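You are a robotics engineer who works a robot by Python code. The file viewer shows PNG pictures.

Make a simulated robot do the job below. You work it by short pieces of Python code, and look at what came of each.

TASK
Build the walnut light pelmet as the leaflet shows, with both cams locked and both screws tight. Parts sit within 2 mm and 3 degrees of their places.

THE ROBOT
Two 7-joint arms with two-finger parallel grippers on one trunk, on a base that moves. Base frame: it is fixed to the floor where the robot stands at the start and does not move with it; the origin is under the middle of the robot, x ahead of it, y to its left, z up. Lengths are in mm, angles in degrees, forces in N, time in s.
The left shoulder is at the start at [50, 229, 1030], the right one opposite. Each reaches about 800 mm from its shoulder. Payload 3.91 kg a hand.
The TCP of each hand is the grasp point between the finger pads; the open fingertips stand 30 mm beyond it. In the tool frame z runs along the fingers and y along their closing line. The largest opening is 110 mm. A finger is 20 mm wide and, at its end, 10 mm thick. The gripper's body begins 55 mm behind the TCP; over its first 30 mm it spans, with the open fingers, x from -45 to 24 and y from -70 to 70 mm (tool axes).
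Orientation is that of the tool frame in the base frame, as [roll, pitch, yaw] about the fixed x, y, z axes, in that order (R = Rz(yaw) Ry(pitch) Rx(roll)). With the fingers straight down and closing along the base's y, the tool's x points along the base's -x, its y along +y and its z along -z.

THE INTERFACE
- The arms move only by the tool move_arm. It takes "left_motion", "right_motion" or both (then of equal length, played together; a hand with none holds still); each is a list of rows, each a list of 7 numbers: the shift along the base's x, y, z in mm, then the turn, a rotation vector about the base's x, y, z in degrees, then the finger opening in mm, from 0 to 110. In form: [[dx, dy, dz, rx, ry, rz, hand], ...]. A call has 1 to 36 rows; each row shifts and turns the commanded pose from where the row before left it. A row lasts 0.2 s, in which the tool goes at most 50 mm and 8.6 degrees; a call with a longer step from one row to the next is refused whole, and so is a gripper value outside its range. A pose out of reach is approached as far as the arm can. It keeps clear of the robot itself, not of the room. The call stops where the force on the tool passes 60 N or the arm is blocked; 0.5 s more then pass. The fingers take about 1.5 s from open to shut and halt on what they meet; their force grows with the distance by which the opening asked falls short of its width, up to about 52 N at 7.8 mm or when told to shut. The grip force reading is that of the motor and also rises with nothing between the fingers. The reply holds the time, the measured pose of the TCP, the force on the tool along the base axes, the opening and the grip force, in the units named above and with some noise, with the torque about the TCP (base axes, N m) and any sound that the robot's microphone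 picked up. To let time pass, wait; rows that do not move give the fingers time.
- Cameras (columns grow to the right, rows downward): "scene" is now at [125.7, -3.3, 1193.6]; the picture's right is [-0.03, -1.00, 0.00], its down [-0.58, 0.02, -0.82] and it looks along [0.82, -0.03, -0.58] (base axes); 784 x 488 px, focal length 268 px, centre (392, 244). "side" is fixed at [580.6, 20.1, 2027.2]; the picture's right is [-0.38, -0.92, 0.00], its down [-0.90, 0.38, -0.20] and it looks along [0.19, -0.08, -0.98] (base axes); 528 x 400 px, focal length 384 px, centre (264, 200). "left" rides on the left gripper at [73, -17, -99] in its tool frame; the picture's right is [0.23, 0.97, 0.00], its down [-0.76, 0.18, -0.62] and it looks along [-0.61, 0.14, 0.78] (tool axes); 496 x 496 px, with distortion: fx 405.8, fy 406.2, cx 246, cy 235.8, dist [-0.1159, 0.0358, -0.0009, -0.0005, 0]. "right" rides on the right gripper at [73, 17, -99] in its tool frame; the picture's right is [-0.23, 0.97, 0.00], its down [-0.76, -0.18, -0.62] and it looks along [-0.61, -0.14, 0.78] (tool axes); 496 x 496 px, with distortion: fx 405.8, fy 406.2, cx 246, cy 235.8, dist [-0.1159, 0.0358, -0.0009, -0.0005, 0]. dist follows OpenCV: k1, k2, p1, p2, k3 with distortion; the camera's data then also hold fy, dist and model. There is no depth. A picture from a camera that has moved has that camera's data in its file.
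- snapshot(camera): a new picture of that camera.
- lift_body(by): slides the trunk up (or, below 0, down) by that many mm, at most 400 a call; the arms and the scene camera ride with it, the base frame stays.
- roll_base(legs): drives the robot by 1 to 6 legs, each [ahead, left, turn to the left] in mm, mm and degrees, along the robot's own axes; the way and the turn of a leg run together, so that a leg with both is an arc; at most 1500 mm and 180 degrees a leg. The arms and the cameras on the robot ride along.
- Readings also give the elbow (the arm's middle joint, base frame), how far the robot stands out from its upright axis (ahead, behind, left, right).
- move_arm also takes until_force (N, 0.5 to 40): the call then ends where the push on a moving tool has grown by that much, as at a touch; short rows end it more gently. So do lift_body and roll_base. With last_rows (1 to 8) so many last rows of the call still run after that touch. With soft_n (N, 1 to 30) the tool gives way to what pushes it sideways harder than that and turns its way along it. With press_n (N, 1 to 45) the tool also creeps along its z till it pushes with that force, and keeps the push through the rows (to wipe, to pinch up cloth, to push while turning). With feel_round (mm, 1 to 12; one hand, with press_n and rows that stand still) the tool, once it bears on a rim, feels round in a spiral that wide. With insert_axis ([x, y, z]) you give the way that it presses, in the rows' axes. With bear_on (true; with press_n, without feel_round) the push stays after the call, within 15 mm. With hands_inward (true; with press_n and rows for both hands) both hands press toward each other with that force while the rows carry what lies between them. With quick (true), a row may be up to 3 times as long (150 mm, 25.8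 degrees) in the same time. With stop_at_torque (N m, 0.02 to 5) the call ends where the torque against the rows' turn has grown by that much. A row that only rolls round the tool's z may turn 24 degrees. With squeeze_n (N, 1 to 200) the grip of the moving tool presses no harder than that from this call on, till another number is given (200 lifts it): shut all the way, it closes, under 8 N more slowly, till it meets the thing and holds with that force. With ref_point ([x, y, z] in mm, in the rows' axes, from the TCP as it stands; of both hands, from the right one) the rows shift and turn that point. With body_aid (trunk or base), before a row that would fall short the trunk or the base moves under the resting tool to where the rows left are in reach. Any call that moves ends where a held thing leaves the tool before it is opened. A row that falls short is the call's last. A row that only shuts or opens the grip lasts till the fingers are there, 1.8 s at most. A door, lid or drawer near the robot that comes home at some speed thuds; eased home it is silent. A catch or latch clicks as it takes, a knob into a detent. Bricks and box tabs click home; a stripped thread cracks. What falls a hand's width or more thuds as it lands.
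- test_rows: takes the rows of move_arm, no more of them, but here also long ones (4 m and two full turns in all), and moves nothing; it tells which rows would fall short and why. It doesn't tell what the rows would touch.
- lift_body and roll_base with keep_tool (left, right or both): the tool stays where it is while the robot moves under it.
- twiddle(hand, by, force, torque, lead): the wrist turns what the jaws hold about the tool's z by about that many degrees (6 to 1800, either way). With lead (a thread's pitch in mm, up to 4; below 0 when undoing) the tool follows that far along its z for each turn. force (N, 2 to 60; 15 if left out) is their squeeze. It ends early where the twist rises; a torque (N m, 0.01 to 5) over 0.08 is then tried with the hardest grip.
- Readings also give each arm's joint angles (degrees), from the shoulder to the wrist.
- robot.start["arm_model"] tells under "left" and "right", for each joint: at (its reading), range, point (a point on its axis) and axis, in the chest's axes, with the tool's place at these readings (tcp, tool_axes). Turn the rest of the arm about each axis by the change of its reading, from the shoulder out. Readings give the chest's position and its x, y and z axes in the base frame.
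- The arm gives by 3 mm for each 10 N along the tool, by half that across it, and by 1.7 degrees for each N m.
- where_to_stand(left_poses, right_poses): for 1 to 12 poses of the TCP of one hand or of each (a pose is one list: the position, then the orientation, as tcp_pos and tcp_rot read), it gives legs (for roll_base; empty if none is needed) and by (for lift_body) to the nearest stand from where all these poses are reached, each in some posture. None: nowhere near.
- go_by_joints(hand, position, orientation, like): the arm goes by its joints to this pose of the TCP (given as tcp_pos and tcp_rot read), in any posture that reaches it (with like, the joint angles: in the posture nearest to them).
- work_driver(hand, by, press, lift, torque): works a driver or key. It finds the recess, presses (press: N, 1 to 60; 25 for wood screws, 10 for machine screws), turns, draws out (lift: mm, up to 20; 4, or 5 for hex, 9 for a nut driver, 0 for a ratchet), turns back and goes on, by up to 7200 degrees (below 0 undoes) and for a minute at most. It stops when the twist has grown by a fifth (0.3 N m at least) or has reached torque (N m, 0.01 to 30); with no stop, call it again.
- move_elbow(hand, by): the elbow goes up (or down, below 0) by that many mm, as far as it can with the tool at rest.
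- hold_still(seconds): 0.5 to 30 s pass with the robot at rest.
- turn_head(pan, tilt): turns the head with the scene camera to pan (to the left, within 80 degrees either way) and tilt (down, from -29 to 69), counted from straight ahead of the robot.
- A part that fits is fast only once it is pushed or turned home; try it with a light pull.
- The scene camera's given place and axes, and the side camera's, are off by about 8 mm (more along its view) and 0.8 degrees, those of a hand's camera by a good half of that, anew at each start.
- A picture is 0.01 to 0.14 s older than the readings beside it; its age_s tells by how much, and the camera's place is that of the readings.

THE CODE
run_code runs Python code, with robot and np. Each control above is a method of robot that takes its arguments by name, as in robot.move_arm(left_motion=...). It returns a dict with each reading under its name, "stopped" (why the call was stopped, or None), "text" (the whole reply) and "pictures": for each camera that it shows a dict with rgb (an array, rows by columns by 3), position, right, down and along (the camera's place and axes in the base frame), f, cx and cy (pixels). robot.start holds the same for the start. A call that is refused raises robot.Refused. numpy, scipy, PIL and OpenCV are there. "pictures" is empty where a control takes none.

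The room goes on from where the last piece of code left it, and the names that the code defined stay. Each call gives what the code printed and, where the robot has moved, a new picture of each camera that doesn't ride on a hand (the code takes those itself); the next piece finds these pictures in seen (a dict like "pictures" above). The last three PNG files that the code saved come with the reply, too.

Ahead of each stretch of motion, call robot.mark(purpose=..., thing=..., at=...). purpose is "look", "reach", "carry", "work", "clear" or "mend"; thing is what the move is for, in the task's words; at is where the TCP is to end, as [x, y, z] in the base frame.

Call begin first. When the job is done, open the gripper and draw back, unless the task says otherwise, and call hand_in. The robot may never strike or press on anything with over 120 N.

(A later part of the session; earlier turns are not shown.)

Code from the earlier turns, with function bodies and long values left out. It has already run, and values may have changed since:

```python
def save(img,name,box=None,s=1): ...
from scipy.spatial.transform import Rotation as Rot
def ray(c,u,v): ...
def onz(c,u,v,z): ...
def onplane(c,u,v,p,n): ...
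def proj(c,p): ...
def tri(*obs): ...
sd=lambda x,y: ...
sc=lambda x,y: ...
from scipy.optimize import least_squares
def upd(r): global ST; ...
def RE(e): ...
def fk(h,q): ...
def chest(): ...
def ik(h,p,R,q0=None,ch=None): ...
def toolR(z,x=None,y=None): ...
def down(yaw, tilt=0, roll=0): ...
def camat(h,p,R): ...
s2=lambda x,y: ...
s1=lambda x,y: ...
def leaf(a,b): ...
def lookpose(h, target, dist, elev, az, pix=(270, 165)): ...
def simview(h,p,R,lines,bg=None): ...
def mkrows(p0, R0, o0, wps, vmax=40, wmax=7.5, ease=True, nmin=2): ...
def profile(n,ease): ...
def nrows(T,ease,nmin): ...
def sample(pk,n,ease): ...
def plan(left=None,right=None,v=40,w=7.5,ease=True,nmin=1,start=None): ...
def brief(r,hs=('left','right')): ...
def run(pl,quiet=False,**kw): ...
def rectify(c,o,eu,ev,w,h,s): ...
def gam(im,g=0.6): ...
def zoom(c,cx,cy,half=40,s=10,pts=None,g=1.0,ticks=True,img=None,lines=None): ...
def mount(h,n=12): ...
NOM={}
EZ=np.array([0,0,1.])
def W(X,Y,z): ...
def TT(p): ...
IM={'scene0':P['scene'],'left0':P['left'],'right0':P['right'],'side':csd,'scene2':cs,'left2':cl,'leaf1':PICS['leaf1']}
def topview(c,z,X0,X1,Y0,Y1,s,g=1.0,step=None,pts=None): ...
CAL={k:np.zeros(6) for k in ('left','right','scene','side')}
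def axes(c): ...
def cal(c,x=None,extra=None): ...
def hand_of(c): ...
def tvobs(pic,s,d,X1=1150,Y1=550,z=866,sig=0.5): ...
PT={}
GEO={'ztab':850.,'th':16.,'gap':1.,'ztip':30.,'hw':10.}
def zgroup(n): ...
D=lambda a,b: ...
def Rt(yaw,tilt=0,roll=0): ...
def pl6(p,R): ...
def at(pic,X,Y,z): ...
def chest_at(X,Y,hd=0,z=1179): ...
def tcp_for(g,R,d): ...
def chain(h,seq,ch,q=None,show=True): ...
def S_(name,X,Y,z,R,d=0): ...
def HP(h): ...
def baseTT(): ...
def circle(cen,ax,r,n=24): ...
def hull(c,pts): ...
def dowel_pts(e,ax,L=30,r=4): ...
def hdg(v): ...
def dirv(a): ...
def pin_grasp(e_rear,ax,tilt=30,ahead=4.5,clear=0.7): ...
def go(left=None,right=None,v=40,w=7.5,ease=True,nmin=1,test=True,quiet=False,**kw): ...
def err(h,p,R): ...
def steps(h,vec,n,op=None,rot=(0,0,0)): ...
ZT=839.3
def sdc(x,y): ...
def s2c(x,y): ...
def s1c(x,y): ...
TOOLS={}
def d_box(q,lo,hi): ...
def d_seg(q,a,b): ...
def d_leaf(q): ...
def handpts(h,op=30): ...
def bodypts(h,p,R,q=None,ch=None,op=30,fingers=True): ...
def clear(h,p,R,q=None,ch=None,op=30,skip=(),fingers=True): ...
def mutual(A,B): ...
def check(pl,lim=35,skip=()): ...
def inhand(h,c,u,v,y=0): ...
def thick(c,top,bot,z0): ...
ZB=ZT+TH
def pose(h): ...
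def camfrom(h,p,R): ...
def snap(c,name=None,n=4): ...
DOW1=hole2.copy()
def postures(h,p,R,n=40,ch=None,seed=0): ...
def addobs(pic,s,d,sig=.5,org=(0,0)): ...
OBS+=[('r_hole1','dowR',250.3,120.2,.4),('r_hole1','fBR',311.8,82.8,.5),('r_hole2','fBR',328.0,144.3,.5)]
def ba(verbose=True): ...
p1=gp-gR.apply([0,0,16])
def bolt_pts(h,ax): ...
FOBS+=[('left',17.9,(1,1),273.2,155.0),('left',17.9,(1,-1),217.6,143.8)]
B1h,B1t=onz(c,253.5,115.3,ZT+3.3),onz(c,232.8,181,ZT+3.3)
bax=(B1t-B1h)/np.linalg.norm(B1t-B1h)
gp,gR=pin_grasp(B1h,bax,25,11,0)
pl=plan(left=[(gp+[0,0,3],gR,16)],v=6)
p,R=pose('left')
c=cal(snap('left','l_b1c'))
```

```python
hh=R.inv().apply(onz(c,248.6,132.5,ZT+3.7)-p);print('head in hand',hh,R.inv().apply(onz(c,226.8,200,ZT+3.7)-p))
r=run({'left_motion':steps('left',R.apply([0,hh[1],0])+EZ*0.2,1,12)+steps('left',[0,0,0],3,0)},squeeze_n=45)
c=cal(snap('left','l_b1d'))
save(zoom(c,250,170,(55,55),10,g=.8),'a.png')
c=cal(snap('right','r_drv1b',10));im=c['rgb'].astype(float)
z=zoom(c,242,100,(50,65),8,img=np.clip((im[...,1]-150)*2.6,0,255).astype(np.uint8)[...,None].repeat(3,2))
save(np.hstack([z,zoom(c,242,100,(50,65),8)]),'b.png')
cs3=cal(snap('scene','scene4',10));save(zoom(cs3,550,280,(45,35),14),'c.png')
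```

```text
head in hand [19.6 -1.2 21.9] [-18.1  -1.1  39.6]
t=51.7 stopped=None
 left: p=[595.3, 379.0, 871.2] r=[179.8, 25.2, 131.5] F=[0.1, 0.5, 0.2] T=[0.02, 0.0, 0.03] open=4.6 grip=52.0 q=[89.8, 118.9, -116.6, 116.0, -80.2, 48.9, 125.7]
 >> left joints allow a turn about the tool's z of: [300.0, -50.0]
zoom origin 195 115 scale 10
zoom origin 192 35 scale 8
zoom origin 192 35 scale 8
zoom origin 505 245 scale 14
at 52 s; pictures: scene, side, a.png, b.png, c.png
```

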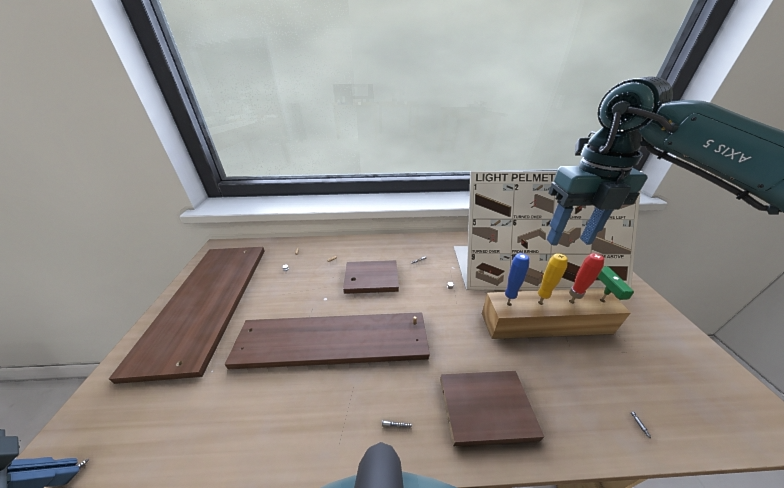

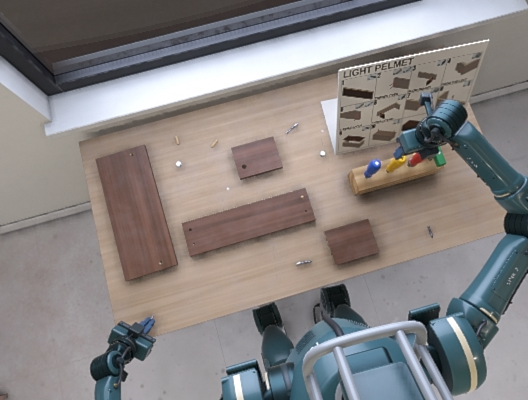

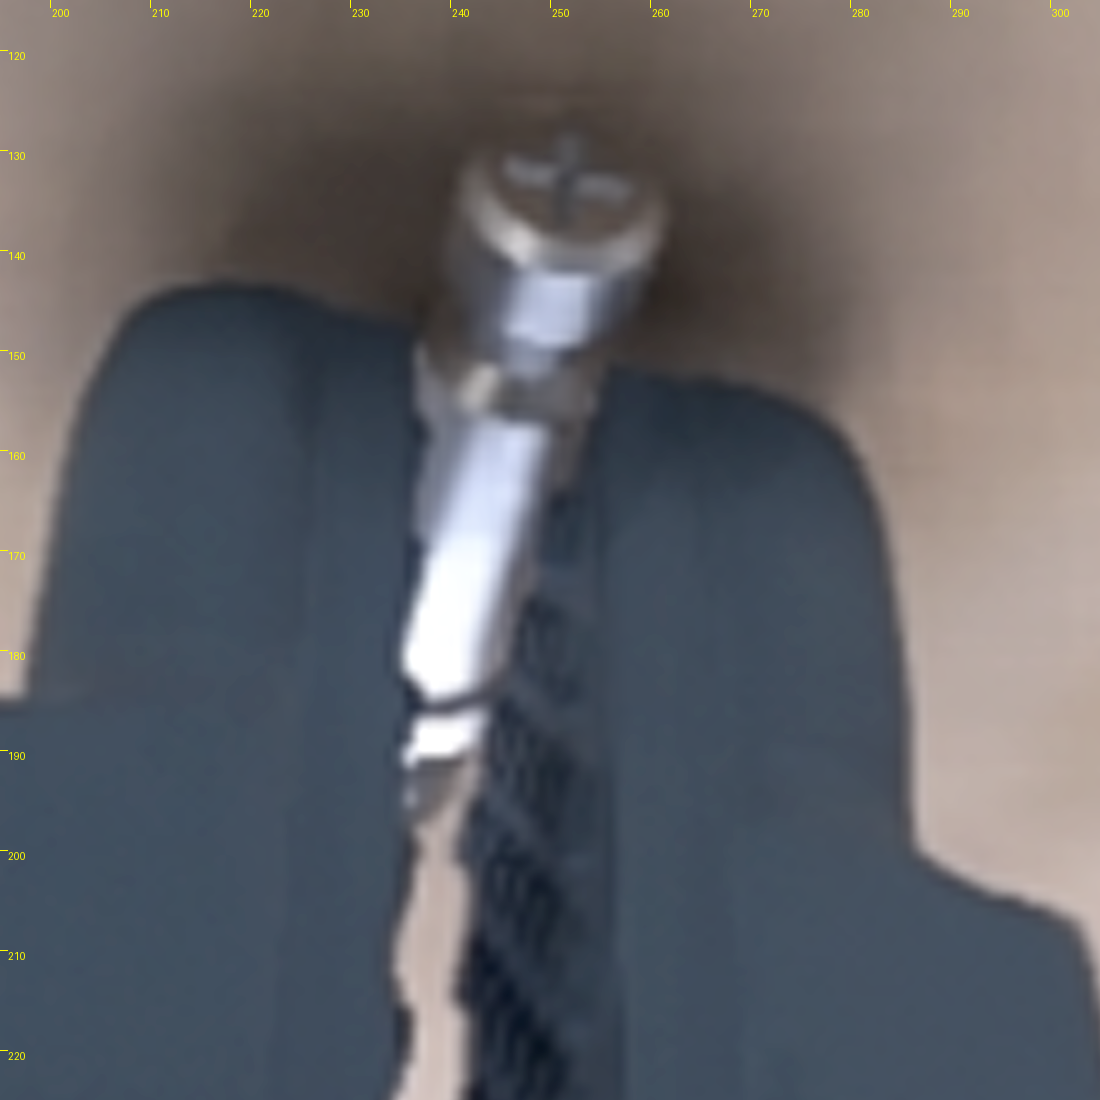

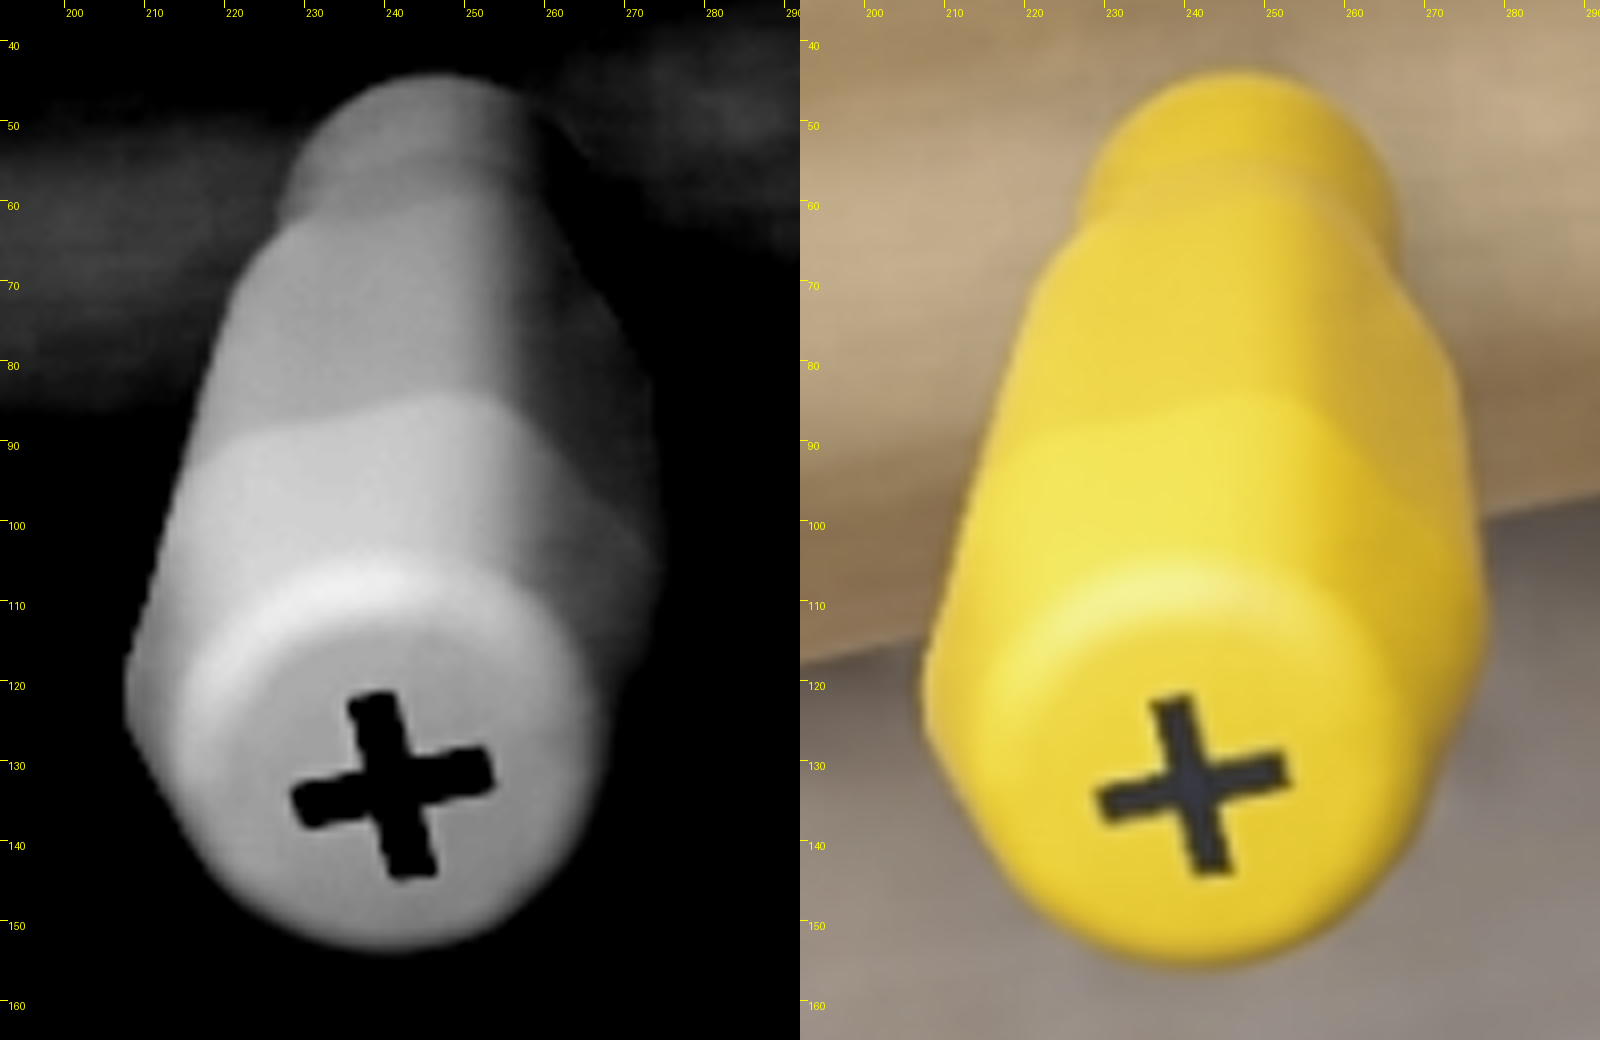

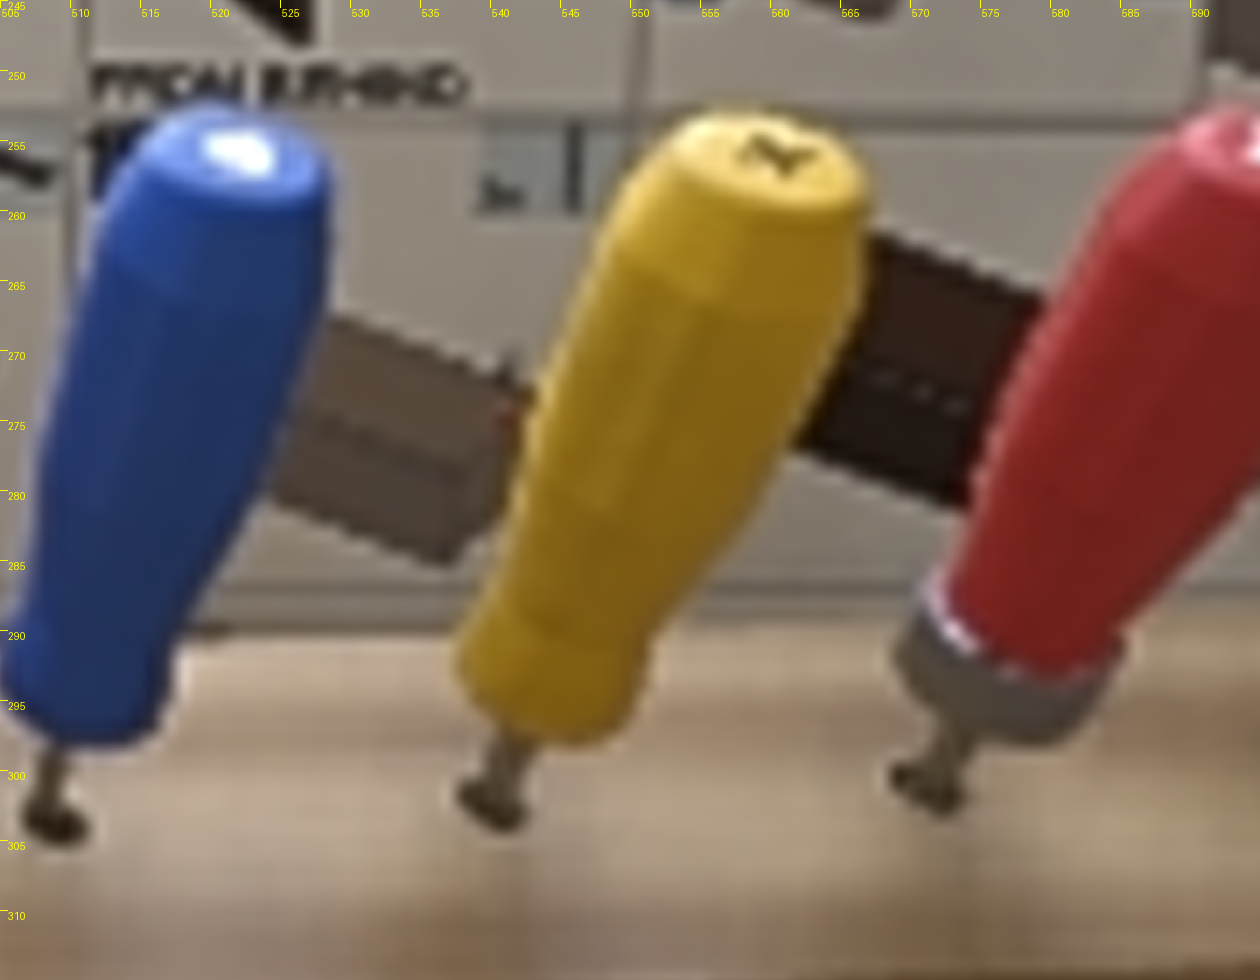

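```python
c=cal(IM['r_drv1b'])
tp,e=tri((c,241.2,133.3),(cs3,560.3,256.1),(cal(IM['side']),401.6,157.3));print(TT(tp),e)
col,e=tri((c,247.0,63.3),(cs3,544.6,292.3));print(TT(col),e)
print('collar by right cam',TT(onz(c,247,63.3,col[2])),'top by right cam',TT(onz(c,241.2,133.3,1035.5)))
print('rack hole',TT(onz(cs3,540.2,302.2,909)),TT(onz(cs3,509,303.8,909)),TT(onz(cs3,571.3,301.3,909)))
print('blue hole',tri((c,152.7,76),(cs3,509,303.8)),TT(tri((c,152.7,76),(cs3,509,303.8))[0]),'green hole',TT(tri((c,456.3,10.7),(cal(IM['scene2']),590.7,267))[0]))
hbL=inhand('left',None,251.7,132.6);print('bolt head in left hand',hbL)
```

```text
[ 792.  -365.2 1035.1] [0.1, 0.3, 0.4]
[ 793.  -367.2  938.3] [0.7, 0.7]
collar by right cam [ 793.4 -366.7  938.3] top by right cam [ 792.1 -365.1 1035.5]
rack hole [ 791.9 -367.7  909. ] [ 790.4 -299.4  909. ] [ 791.5 -435.4  909. ]
blue hole (array([ 752.2, -387.1,  908.4]), [0.4, 0.4]) [ 791.2 -299.5  908.4] green hole [ 792.6 -503.4  908.7]
bolt head in left hand [18.8  0.  24.1]
at 52 s; pictures: none, as the robot has not moved
```

```python
DTOP=W(792.0,-365.1,1035.3);DAX=W(0.008,-0.019,-1);DAX/=np.linalg.norm(DAX)
Rd=toolR(DAX,x=Rt(-150).apply([1,0,0]));pd=DTOP+45*DAX
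BAX=np.array([-np.cos(np.radians(25)),0,np.sin(np.radians(25))]);headL=np.array([19.6,0,22.3]);tipL=headL+41*BAX
bh1=PT['boltR'].copy();bh1[2]=ZB;print(TT(bh1))
p,R=pose('left')
for yaw in (120,100):
    Rb=Rt(yaw,-65);pb=bh1-Rb.apply(tipL);hb=pb+EZ*22+dirv(yaw)*50
    wpL=[(p+EZ*50,R),(W(640,230,990),Rt(235,-5)),(W(700,60,960),Rt(160,-45)),(hb,Rb)]
    pl=plan(left=wpL);check(pl,50);print(robot.test_rows(**pl)['text'])
print(proj(cal(camfrom('left',hb,Rb)),[bh1,DOW1]))
```

```text
[ 747.1 -101.7  857.3]
32 rows; near: {('left', 'table'): (12, 1)} end q {'left': [53, 45, -87, 120, -163, 24, 44]}
every row is in reach
35 rows; near: {('left', 'table'): (12, 1)} end q {'left': [86, 39, -120, 105, -164, -10, 56]}
every row is in reach
[[233.6 137.8]
 [150.7 109. ]]
at 52 s; pictures: scene, side
```

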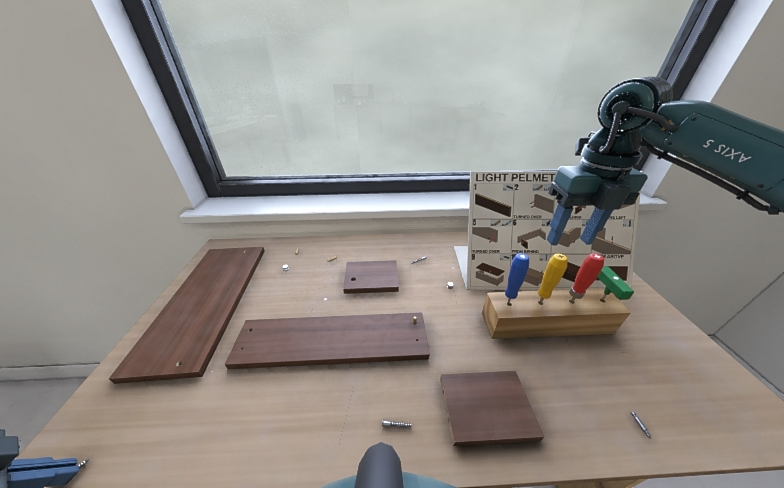

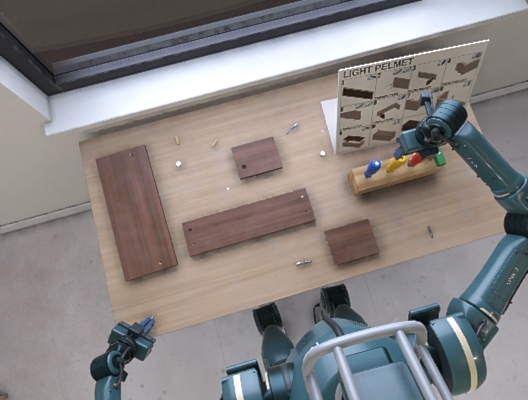

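```python
for yaw in (90,75,60):
    Rb=Rt(yaw,-65);pb=bh1-Rb.apply(tipL);hb=pb+EZ*20+dirv(yaw)*56
    wpL=[(p+EZ*50,R),(W(640,250,990),Rt(215,5)),(W(720,80,980),Rt(yaw+25,-25)),(hb,Rb)]
    pl=plan(left=wpL,w=8.4);check(pl,50)
    print(proj(cal(camfrom('left',hb,Rb)),[bh1,DOW1]))
```

```text
34 rows; near: {('left', 'table'): (12, 1)} end q {'left': [53, 40, -74, 95, -60, 40, -69]}
[[235.5 126.2]
 [148.7 108.4]]
36 rows; near: {('left', 'table'): (12, 1)} end q {'left': [57, 30, -72, 76, -52, 62, -84]}
[[235.5 126.2]
 [146.9 126.4]]
37 rows; near: {('left', 'table'): (12, 1)} end q {'left': [63, 17, -74, 53, -49, 83, -97]}
[[235.5 126.2]
 [151.5 145.3]]
at 52 s; pictures: none, as the robot has not moved
```

```python
yaw=85;Rb=Rt(yaw,-65);pb=bh1-Rb.apply(tipL);hb=pb+EZ*20+dirv(yaw)*58
wpL=[(p+EZ*50,R),(W(640,250,990),Rt(215,5)),(W(720,80,980),Rt(yaw+25,-25)),(hb,Rb)]
robot.mark(purpose="carry",thing="cam bolt",at=pb.tolist())
go(left=wpL,w=8.4);err('left',hb,Rb)
c=cal(snap('left','l_bh1'))
save(zoom(c,220,150,(130,100),5.5,pts=proj(c,[bh1,DOW1,PT['fBR'],PT['fFR']])),'a.png');save(zoom(c,240,150,(35,55),10),'b.png')
```

```text
t=59.1 stopped=None
 left: p=[748.5, -103.9, 912.2] r=[-179.9, -65.1, -101.3] F=[-0.3, 0.9, -0.4] T=[-0.02, 0.0, 0.02] open=4.6 grip=52.1 q=[54.9, 37.4, -73.9, 89.2, -55.4, 46.8, -74.9]
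 >> left joints allow a turn about the tool's z of: [100.0, -310.0]
left err T [1.18, -2.61, 1.27] rot [-0.14, -0.02, 0.28]
zoom origin 90 50 scale 5.5
zoom origin 205 95 scale 10
at 59 s; pictures: scene, side, a.png, b.png
```

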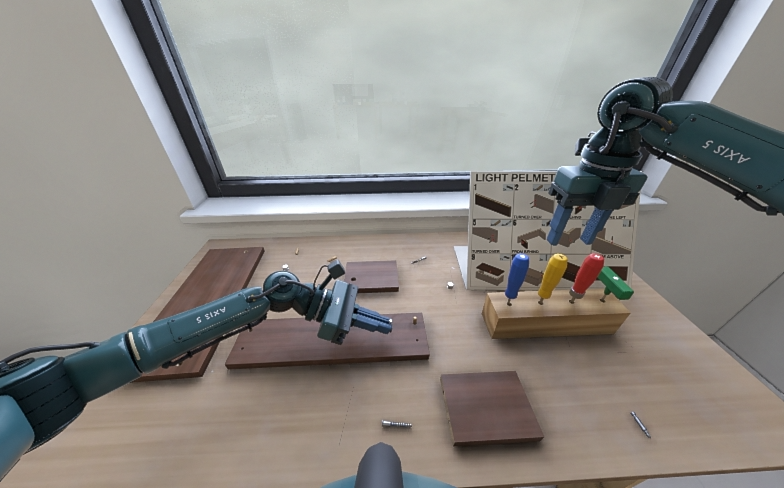

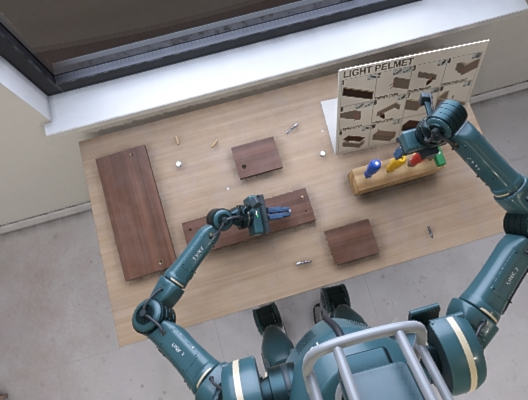

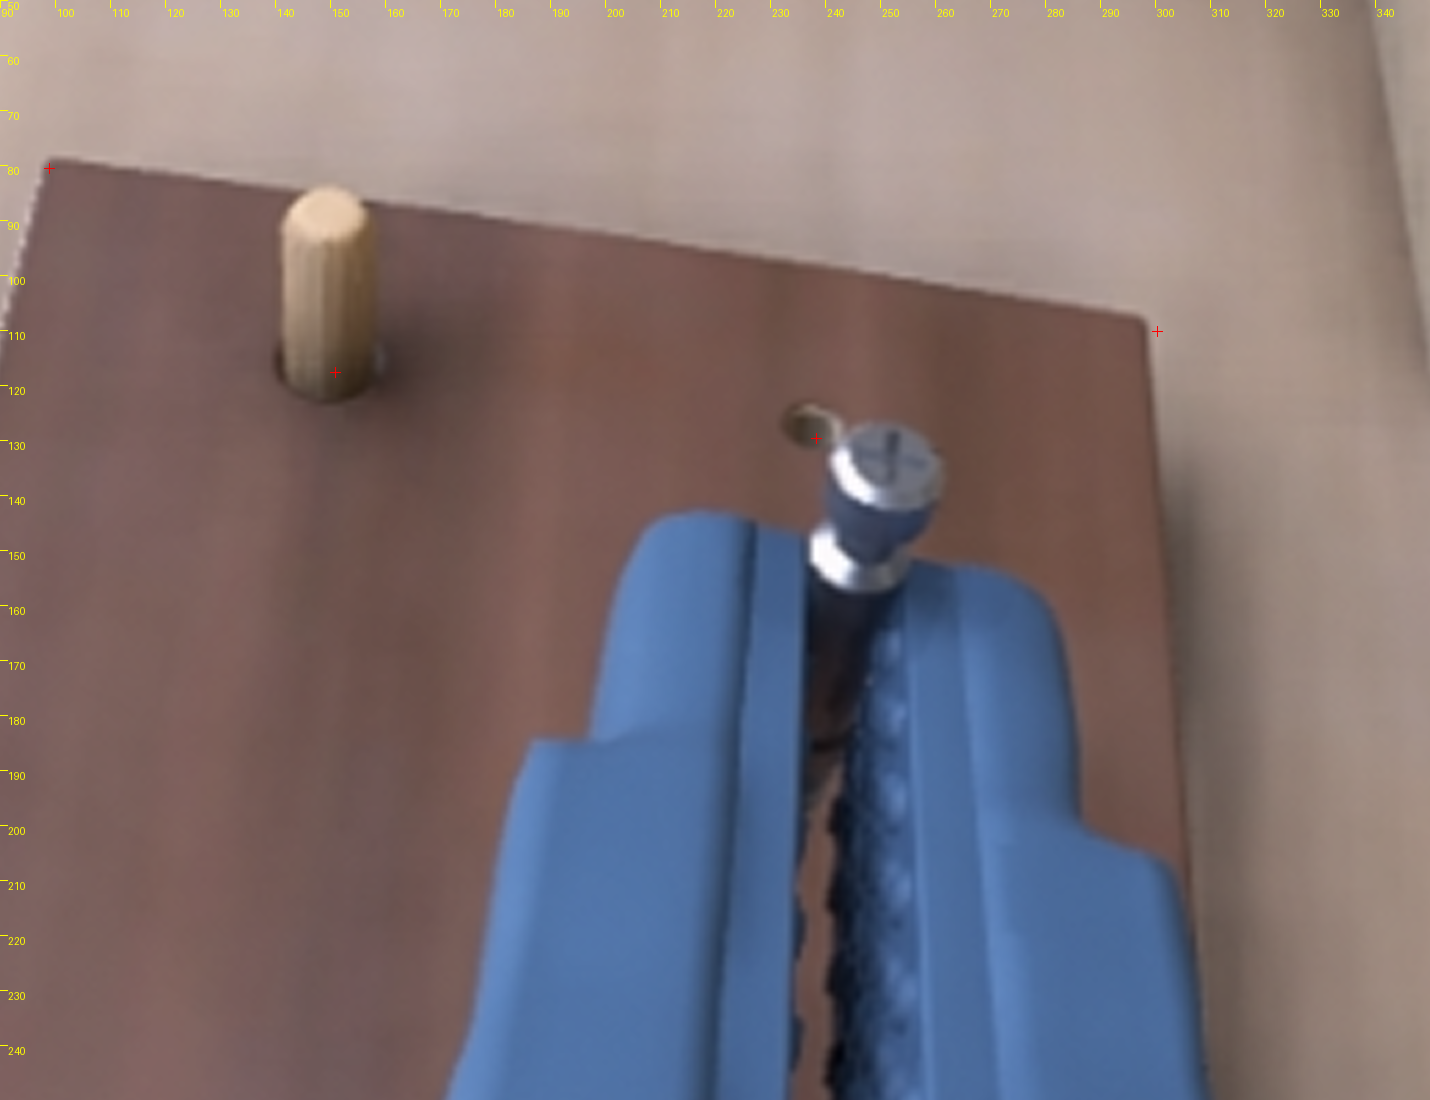

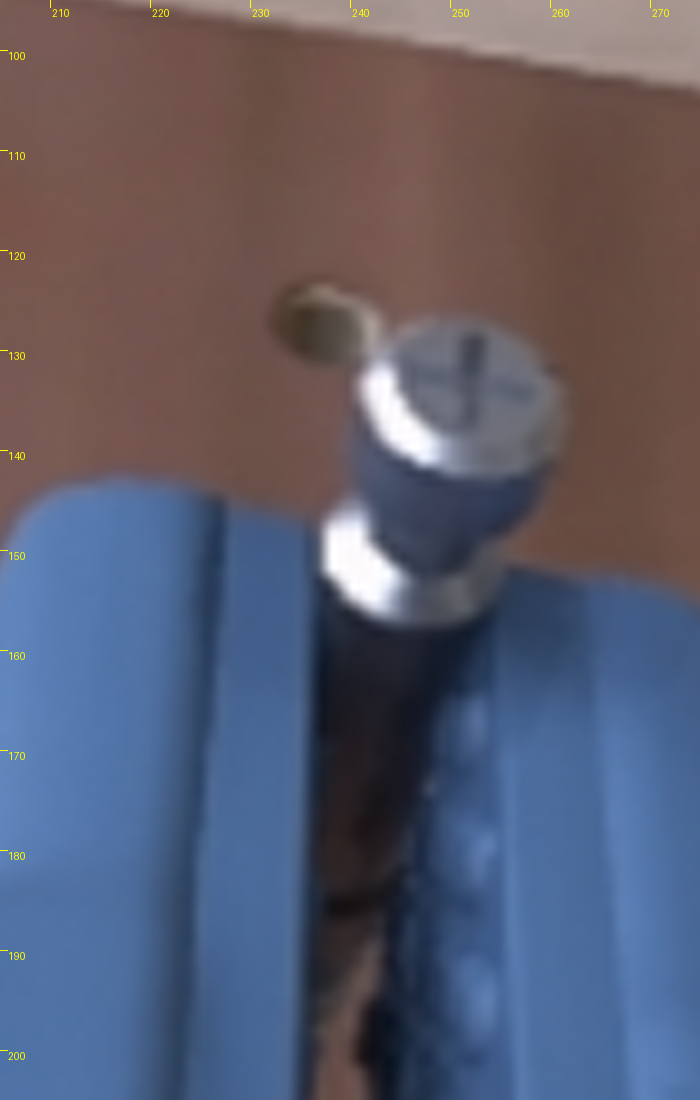

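```python
OBS+=[('l_bh1','boltR',237.3,127.3,.4),('l_bh1','fBR',98.3,78.3,.6),('l_bh1','fFR',298.6,107.2,.6),('l_bh1','dowR',149.8,115.3,.6)]
print('dowel height',thick(c,(149.2,88.6),(149.8,115.3),ZB))
bh1=onz(c,237.3,127.3,ZB);kF=onz(c,298.6,107.2,ZB);kB=onz(c,98.3,78.3,ZB);dw=onz(c,149.8,115.3,ZB);print(TT(bh1),TT(dw),TT(kF),TT(kB),np.linalg.norm(kF-kB),np.linalg.norm(dw-bh1))
headL=np.array([19.3,0,22.8]);tipL=headL+41*BAX
pb=bh1-Rb.apply(tipL)
go(left=[(pb+EZ*14+dirv(yaw)*12,Rb),(pb+EZ*5,Rb)],v=18);err('left',pb+EZ*5,Rb)
c=cal(snap('left','l_bh2'))
save(zoom(c,200,175,(140,70),5.5,pts=proj(c,[bh1,dw,kF,kB])),'a.png')
```

```text
dowel height (np.float64(17.96680631364273), array([0.8, 0. ]), array([ 791.9, -102.9,  857.3]))
[ 747.7 -103.2  857.3] [ 791.9 -102.9  857.3] [ 713.7 -124.4  857.3] [ 820.9 -123.   857.3] 107.15408996318804 44.19888822519819
t=60.5 stopped=None
 left: p=[735.8, -157.0, 895.2] r=[-180.0, -65.0, -101.7] F=[-1.2, -0.4, -0.9] T=[-0.01, 0.01, 0.02] open=4.6 grip=51.7 q=[55.1, 29.5, -76.9, 86.1, -59.5, 42.4, -71.8]
 >> left joints allow a turn about the tool's z of: [100.0, -310.0]
left err T [-0.64, 1.27, -0.1] rot [-0.04, -0.0, -0.22]
zoom origin 60 105 scale 5.5
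at 61 s; pictures: scene, side, a.png
```

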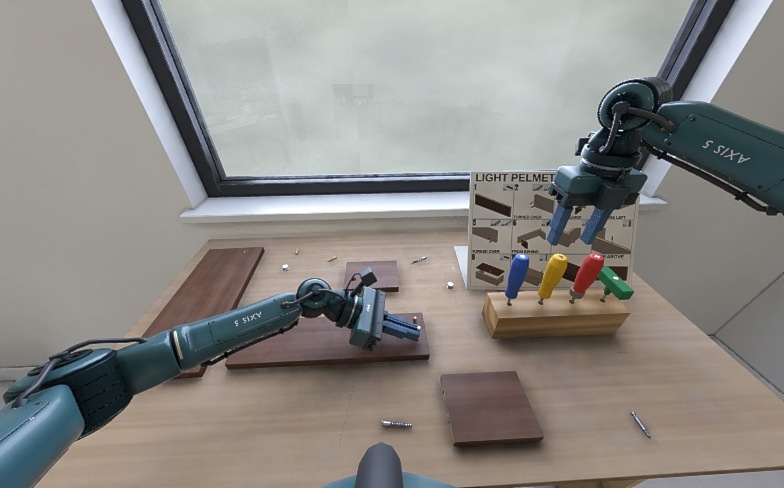

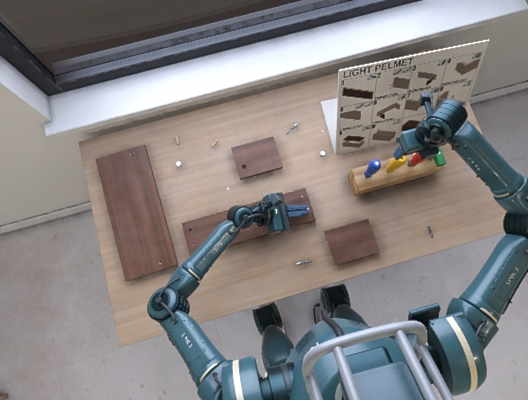

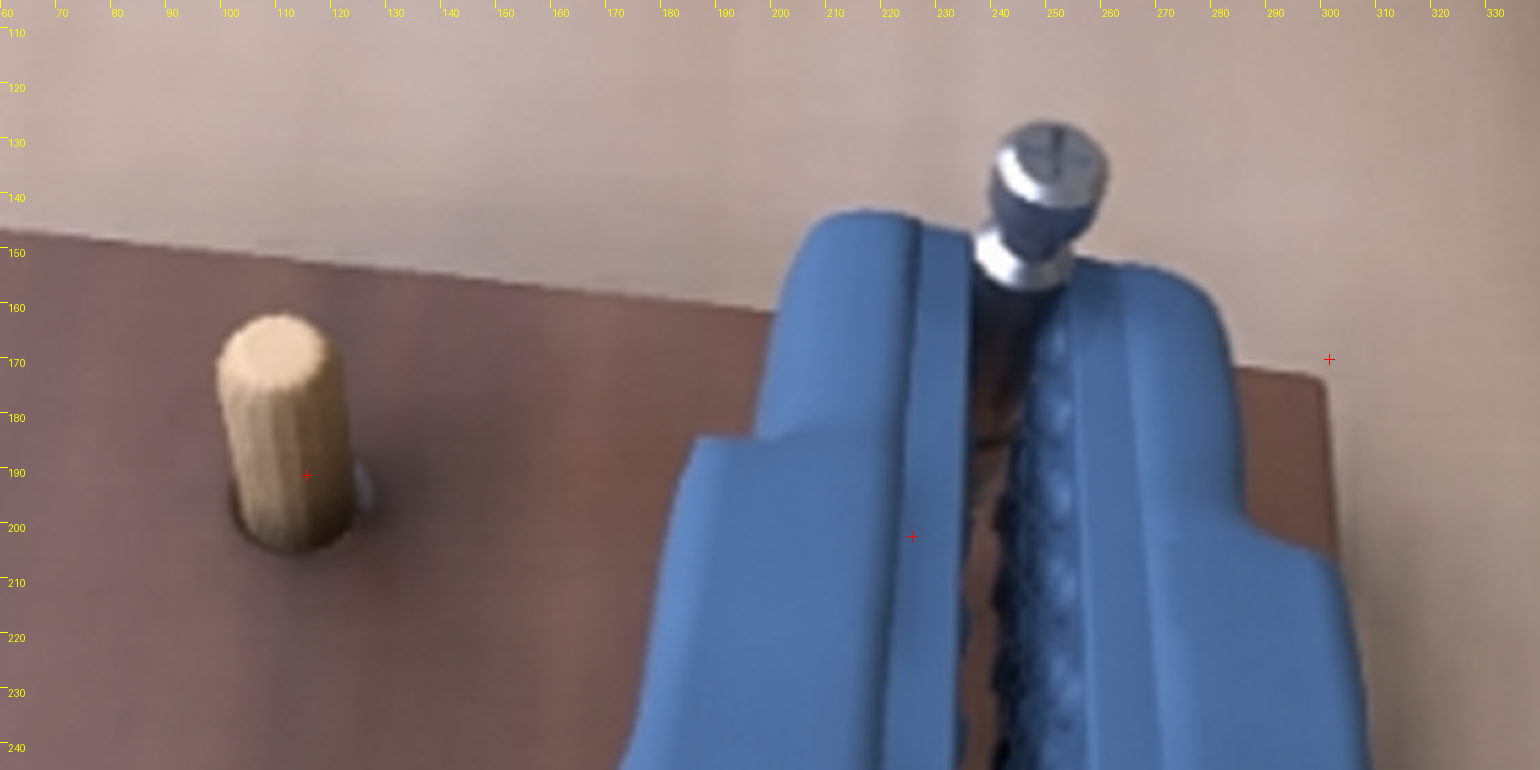

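```python
def reg(c,pts,uv,sz=0.8,sxy=2.0,sig=0.4):
    def f(x):
        d=dict(c);Rr=Rot.from_rotvec(x[3:],degrees=True);d['position']=c['position']+x[:3]
        for k in ('right','down','along'): d[k]=Rr.apply(c[k])
        return np.r_[((np.atleast_2d(proj(d,pts))-np.array(uv))/sig).ravel(),x[:3]/[sxy,sxy,sz],x[3:]/0.12]
    s=least_squares(f,np.zeros(6));print('reg',np.round(TT(s.x[:3]),2).tolist(),np.round(s.x[3:],2).tolist(),'res',s.fun[:-6]*sig)
    Rr=Rot.from_rotvec(s.x[3:],degrees=True)
    return lambda q: Rr.apply(np.array(q)-c['position'])+c['position']+s.x[:3]
fix=reg(c,[dw,dw+EZ*18,kF],[(114.6,195.0),(110.4,168.9),(301.4,173.4)])
p,R=pose('left');tip=fix(p+R.apply(tipL));d=bh1-tip;print('to hole',TT(d));dz=d[2];d[2]=0
robot.mark(purpose="work",thing="cam bolt",at=(pb-4*EZ).tolist())
r=run({'left_motion':steps('left',d,2)+steps('left',[0,0,dz+1],3)+steps('left',[0,0,-10],12)},until_force=6)
p,R=pose('left');print('tip',TT(p+R.apply(tipL)))
c=cal(snap('left','l_bh3'))
save(zoom(c,200,175,(140,70),5.5,pts=proj(c,[bh1,dw,kF,kB])),'a.png')
```

```text
reg [-0.3, -1.66, 0.01] [-0.01, -0.01, 0.0] res [-0.1  0.   0.2 -0.1 -0.  -0. ]
to hole [ 1.   0.4 -4.9]
t=63.5 stopped=stopped in row 12 (left hand): the force on the tool changed by as much as was asked; the commanded pose now lies on the row's line, as far along as the tool got
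 left: p=[738.4, -156.7, 889.3] r=[179.9, -65.3, -101.6] F=[-0.6, -1.2, -0.3] T=[-0.02, 0.02, -0.02] open=4.6 grip=52.2 q=[54.0, 29.1, -76.2, 84.7, -58.8, 43.1, -73.7]
 >> left joints allow a turn about the tool's z of: [100.0, -310.0] | stopped in row 12 (left hand): the force on the tool changed by as much as was asked; the commanded pose now lies on the row's line, as far along as the tool got
tip [ 748.3 -100.9  855.9]
zoom origin 60 105 scale 5.5
at 63 s; pictures: scene, side, a.png
```

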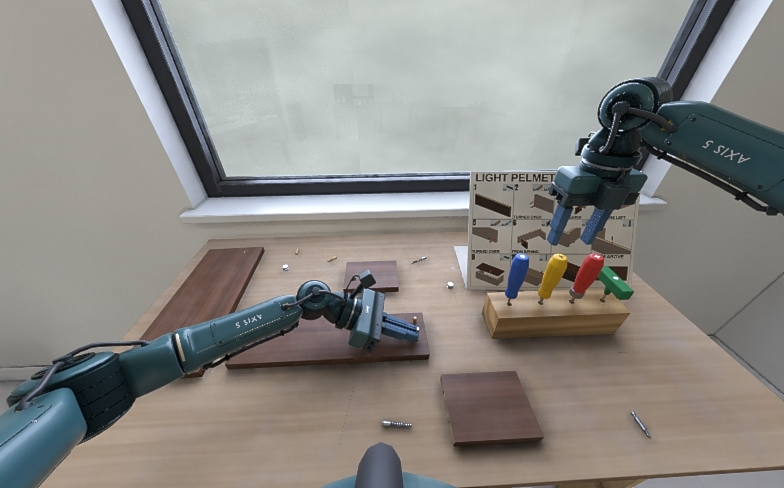

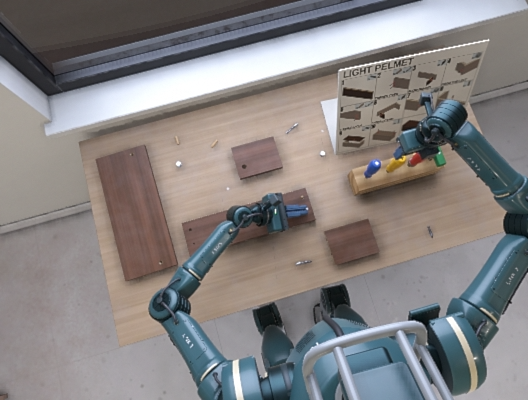

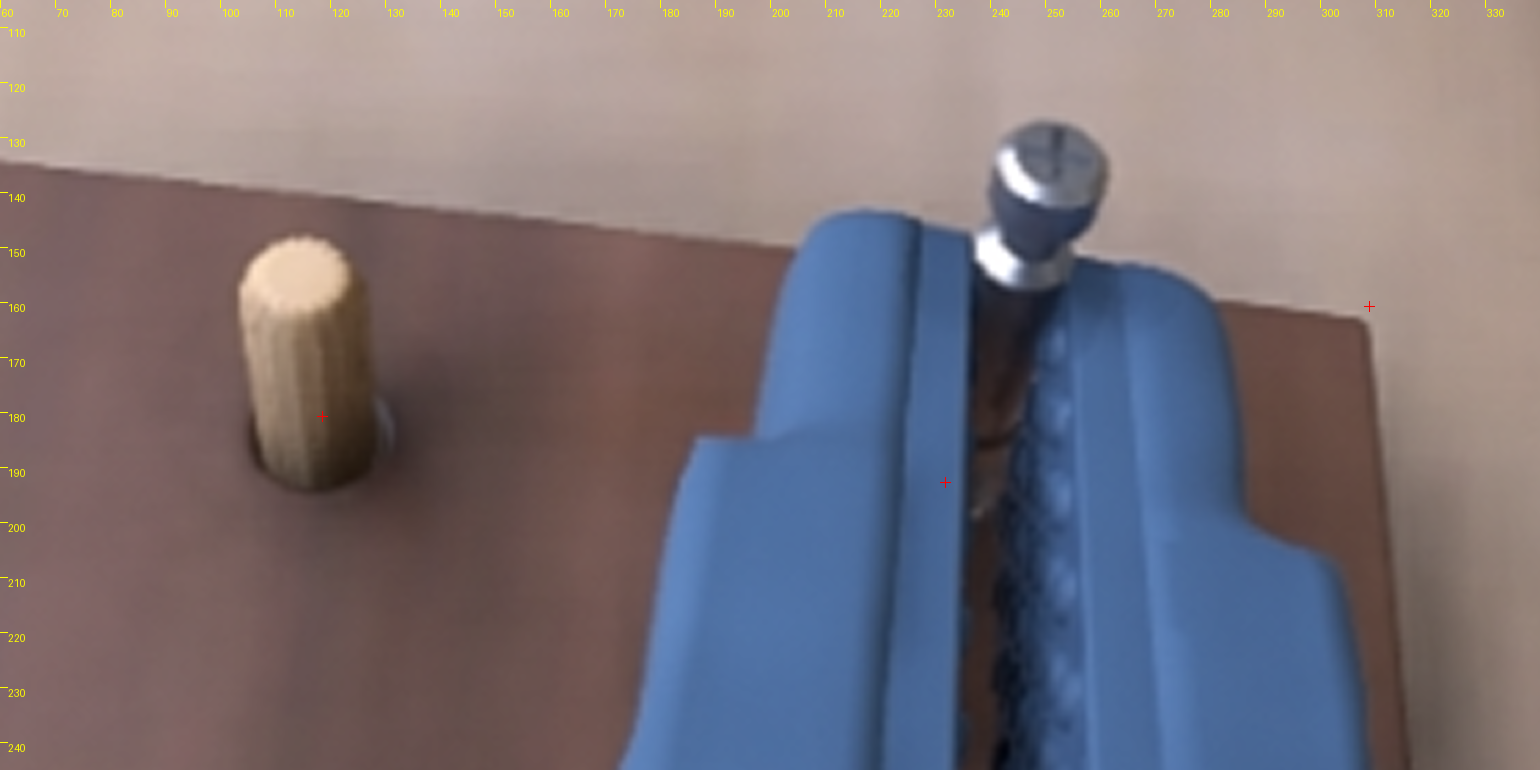

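```python
fix=reg(c,[dw,dw+EZ*18,kF],[(118.4,183.7),(114.1,155.0),(309.0,163.0)])
p,R=pose('left');tip=fix(p+R.apply(tipL));d=bh1-tip;print('to hole',TT(d));d[2]=0
r=run({'left_motion':steps('left',d,2)+steps('left',[0,0,0],6)},press_n=10,insert_axis=[0,0,-1])
p,R=pose('left');print('tip',TT(p+R.apply(tipL)))
c=cal(snap('left','l_bh4'))
save(zoom(c,200,175,(140,70),5.5,pts=proj(c,[bh1,dw,kF,kB])),'a.png')
```

```text
reg [-0.12, -1.2, 0.08] [-0.01, -0.03, -0.01] res [-0.4 -0.1  0.4  0.1  0.   0. ]
to hole [-0.6 -1.1  1.3]
t=65.2 stopped=None
 left: p=[738.6, -157.9, 884.5] r=[-179.8, -65.5, -102.0] F=[-0.4, 2.5, 12.4] T=[-0.28, 0.06, -0.05] open=4.6 grip=52.0 q=[53.6, 28.6, -76.0, 84.0, -58.7, 43.2, -74.6]
 >> left joints allow a turn about the tool's z of: [100.0, -310.0]
tip [ 748.8 -102.2  852.4]
zoom origin 60 105 scale 5.5
at 65 s; pictures: scene, side, a.png
```

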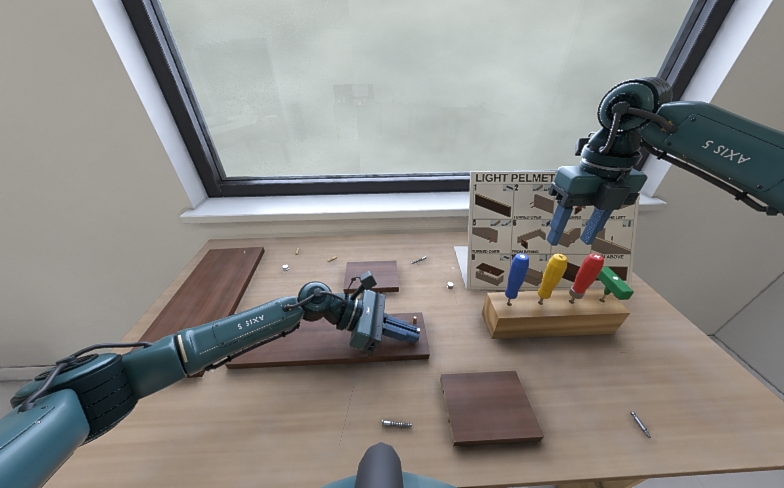

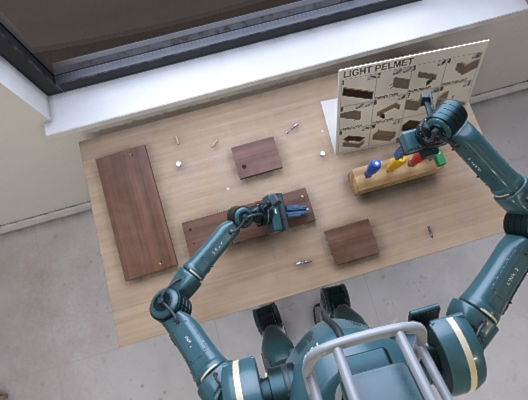

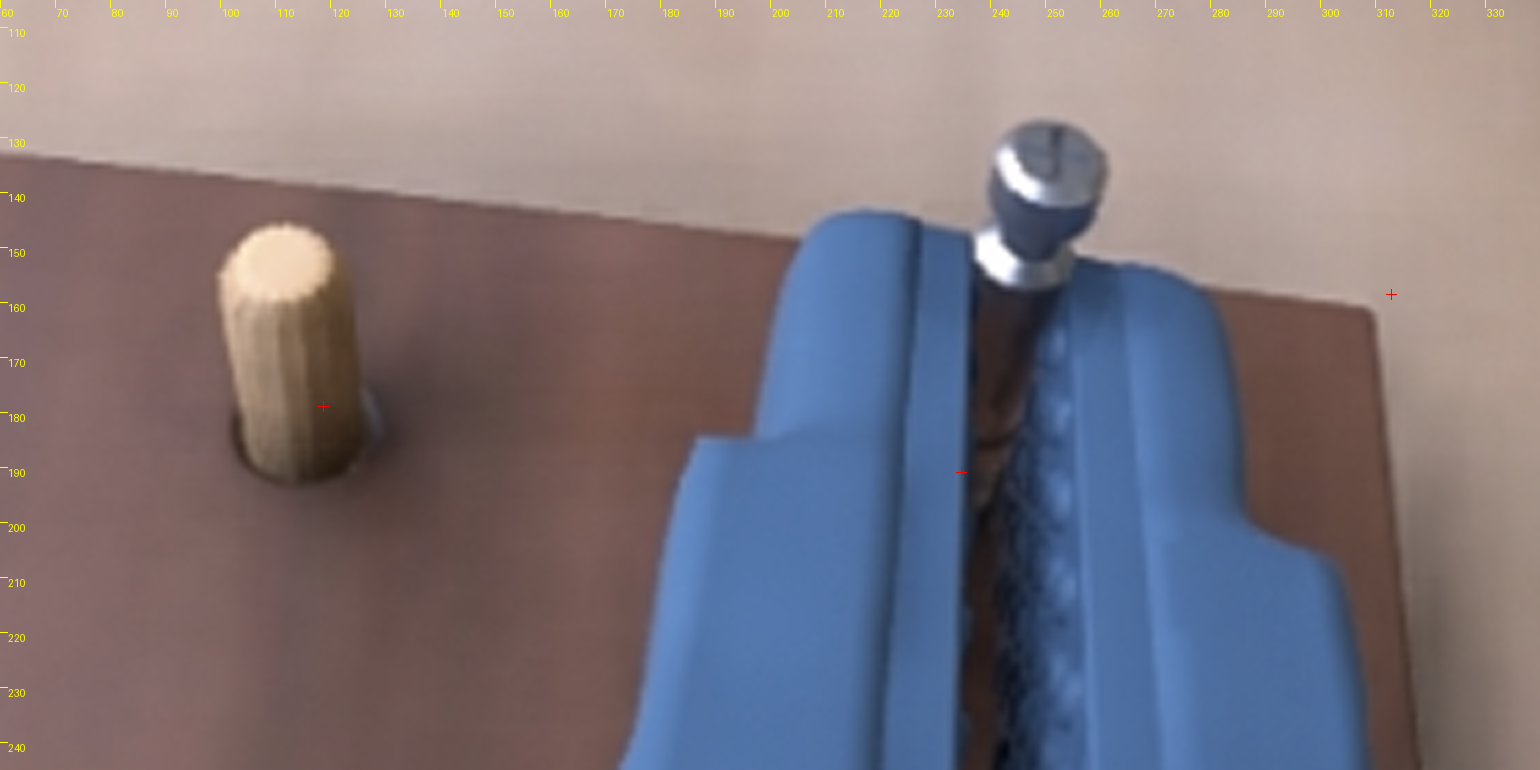

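```python
robot.mark(purpose="reach",thing="screwdriver",at=pd.tolist())
p,R=pose('right')
wp=[(pd-DAX*80,Rd,52),(pd,Rd,48)]
pl=plan(right=wp,v=20);check(pl,25)
go(right=wp,v=20);err('right',pd,Rd)
c=cal(snap('right','r_drv2'));save(c['rgb'],'a.png',(100,0,400,360),3)
```

```text
10 rows; near: {('right', 'blue'): (12, 10), ('right', 'yel'): (8, 10), ('right', 'red'): (12, 10)} end q {'right': [87, 57, -85, 92, -93, 92, 4]}
t=67.7 stopped=None
 right: p=[747.0, -452.3, 991.1] r=[179.0, 0.3, 23.6] F=[-1.0, 0.1, 0.6] T=[-0.02, -0.01, 0.03] open=48.4 grip=0.1 q=[85.6, 57.1, -83.4, 91.1, -93.3, 93.3, 3.6]
 >> right joints allow a turn about the tool's z of: [160.0, -170.0]
right err T [0.65, 1.24, 0.95] rot [0.11, 0.18, 0.13]
at 68 s; pictures: scene, side, a.png
```

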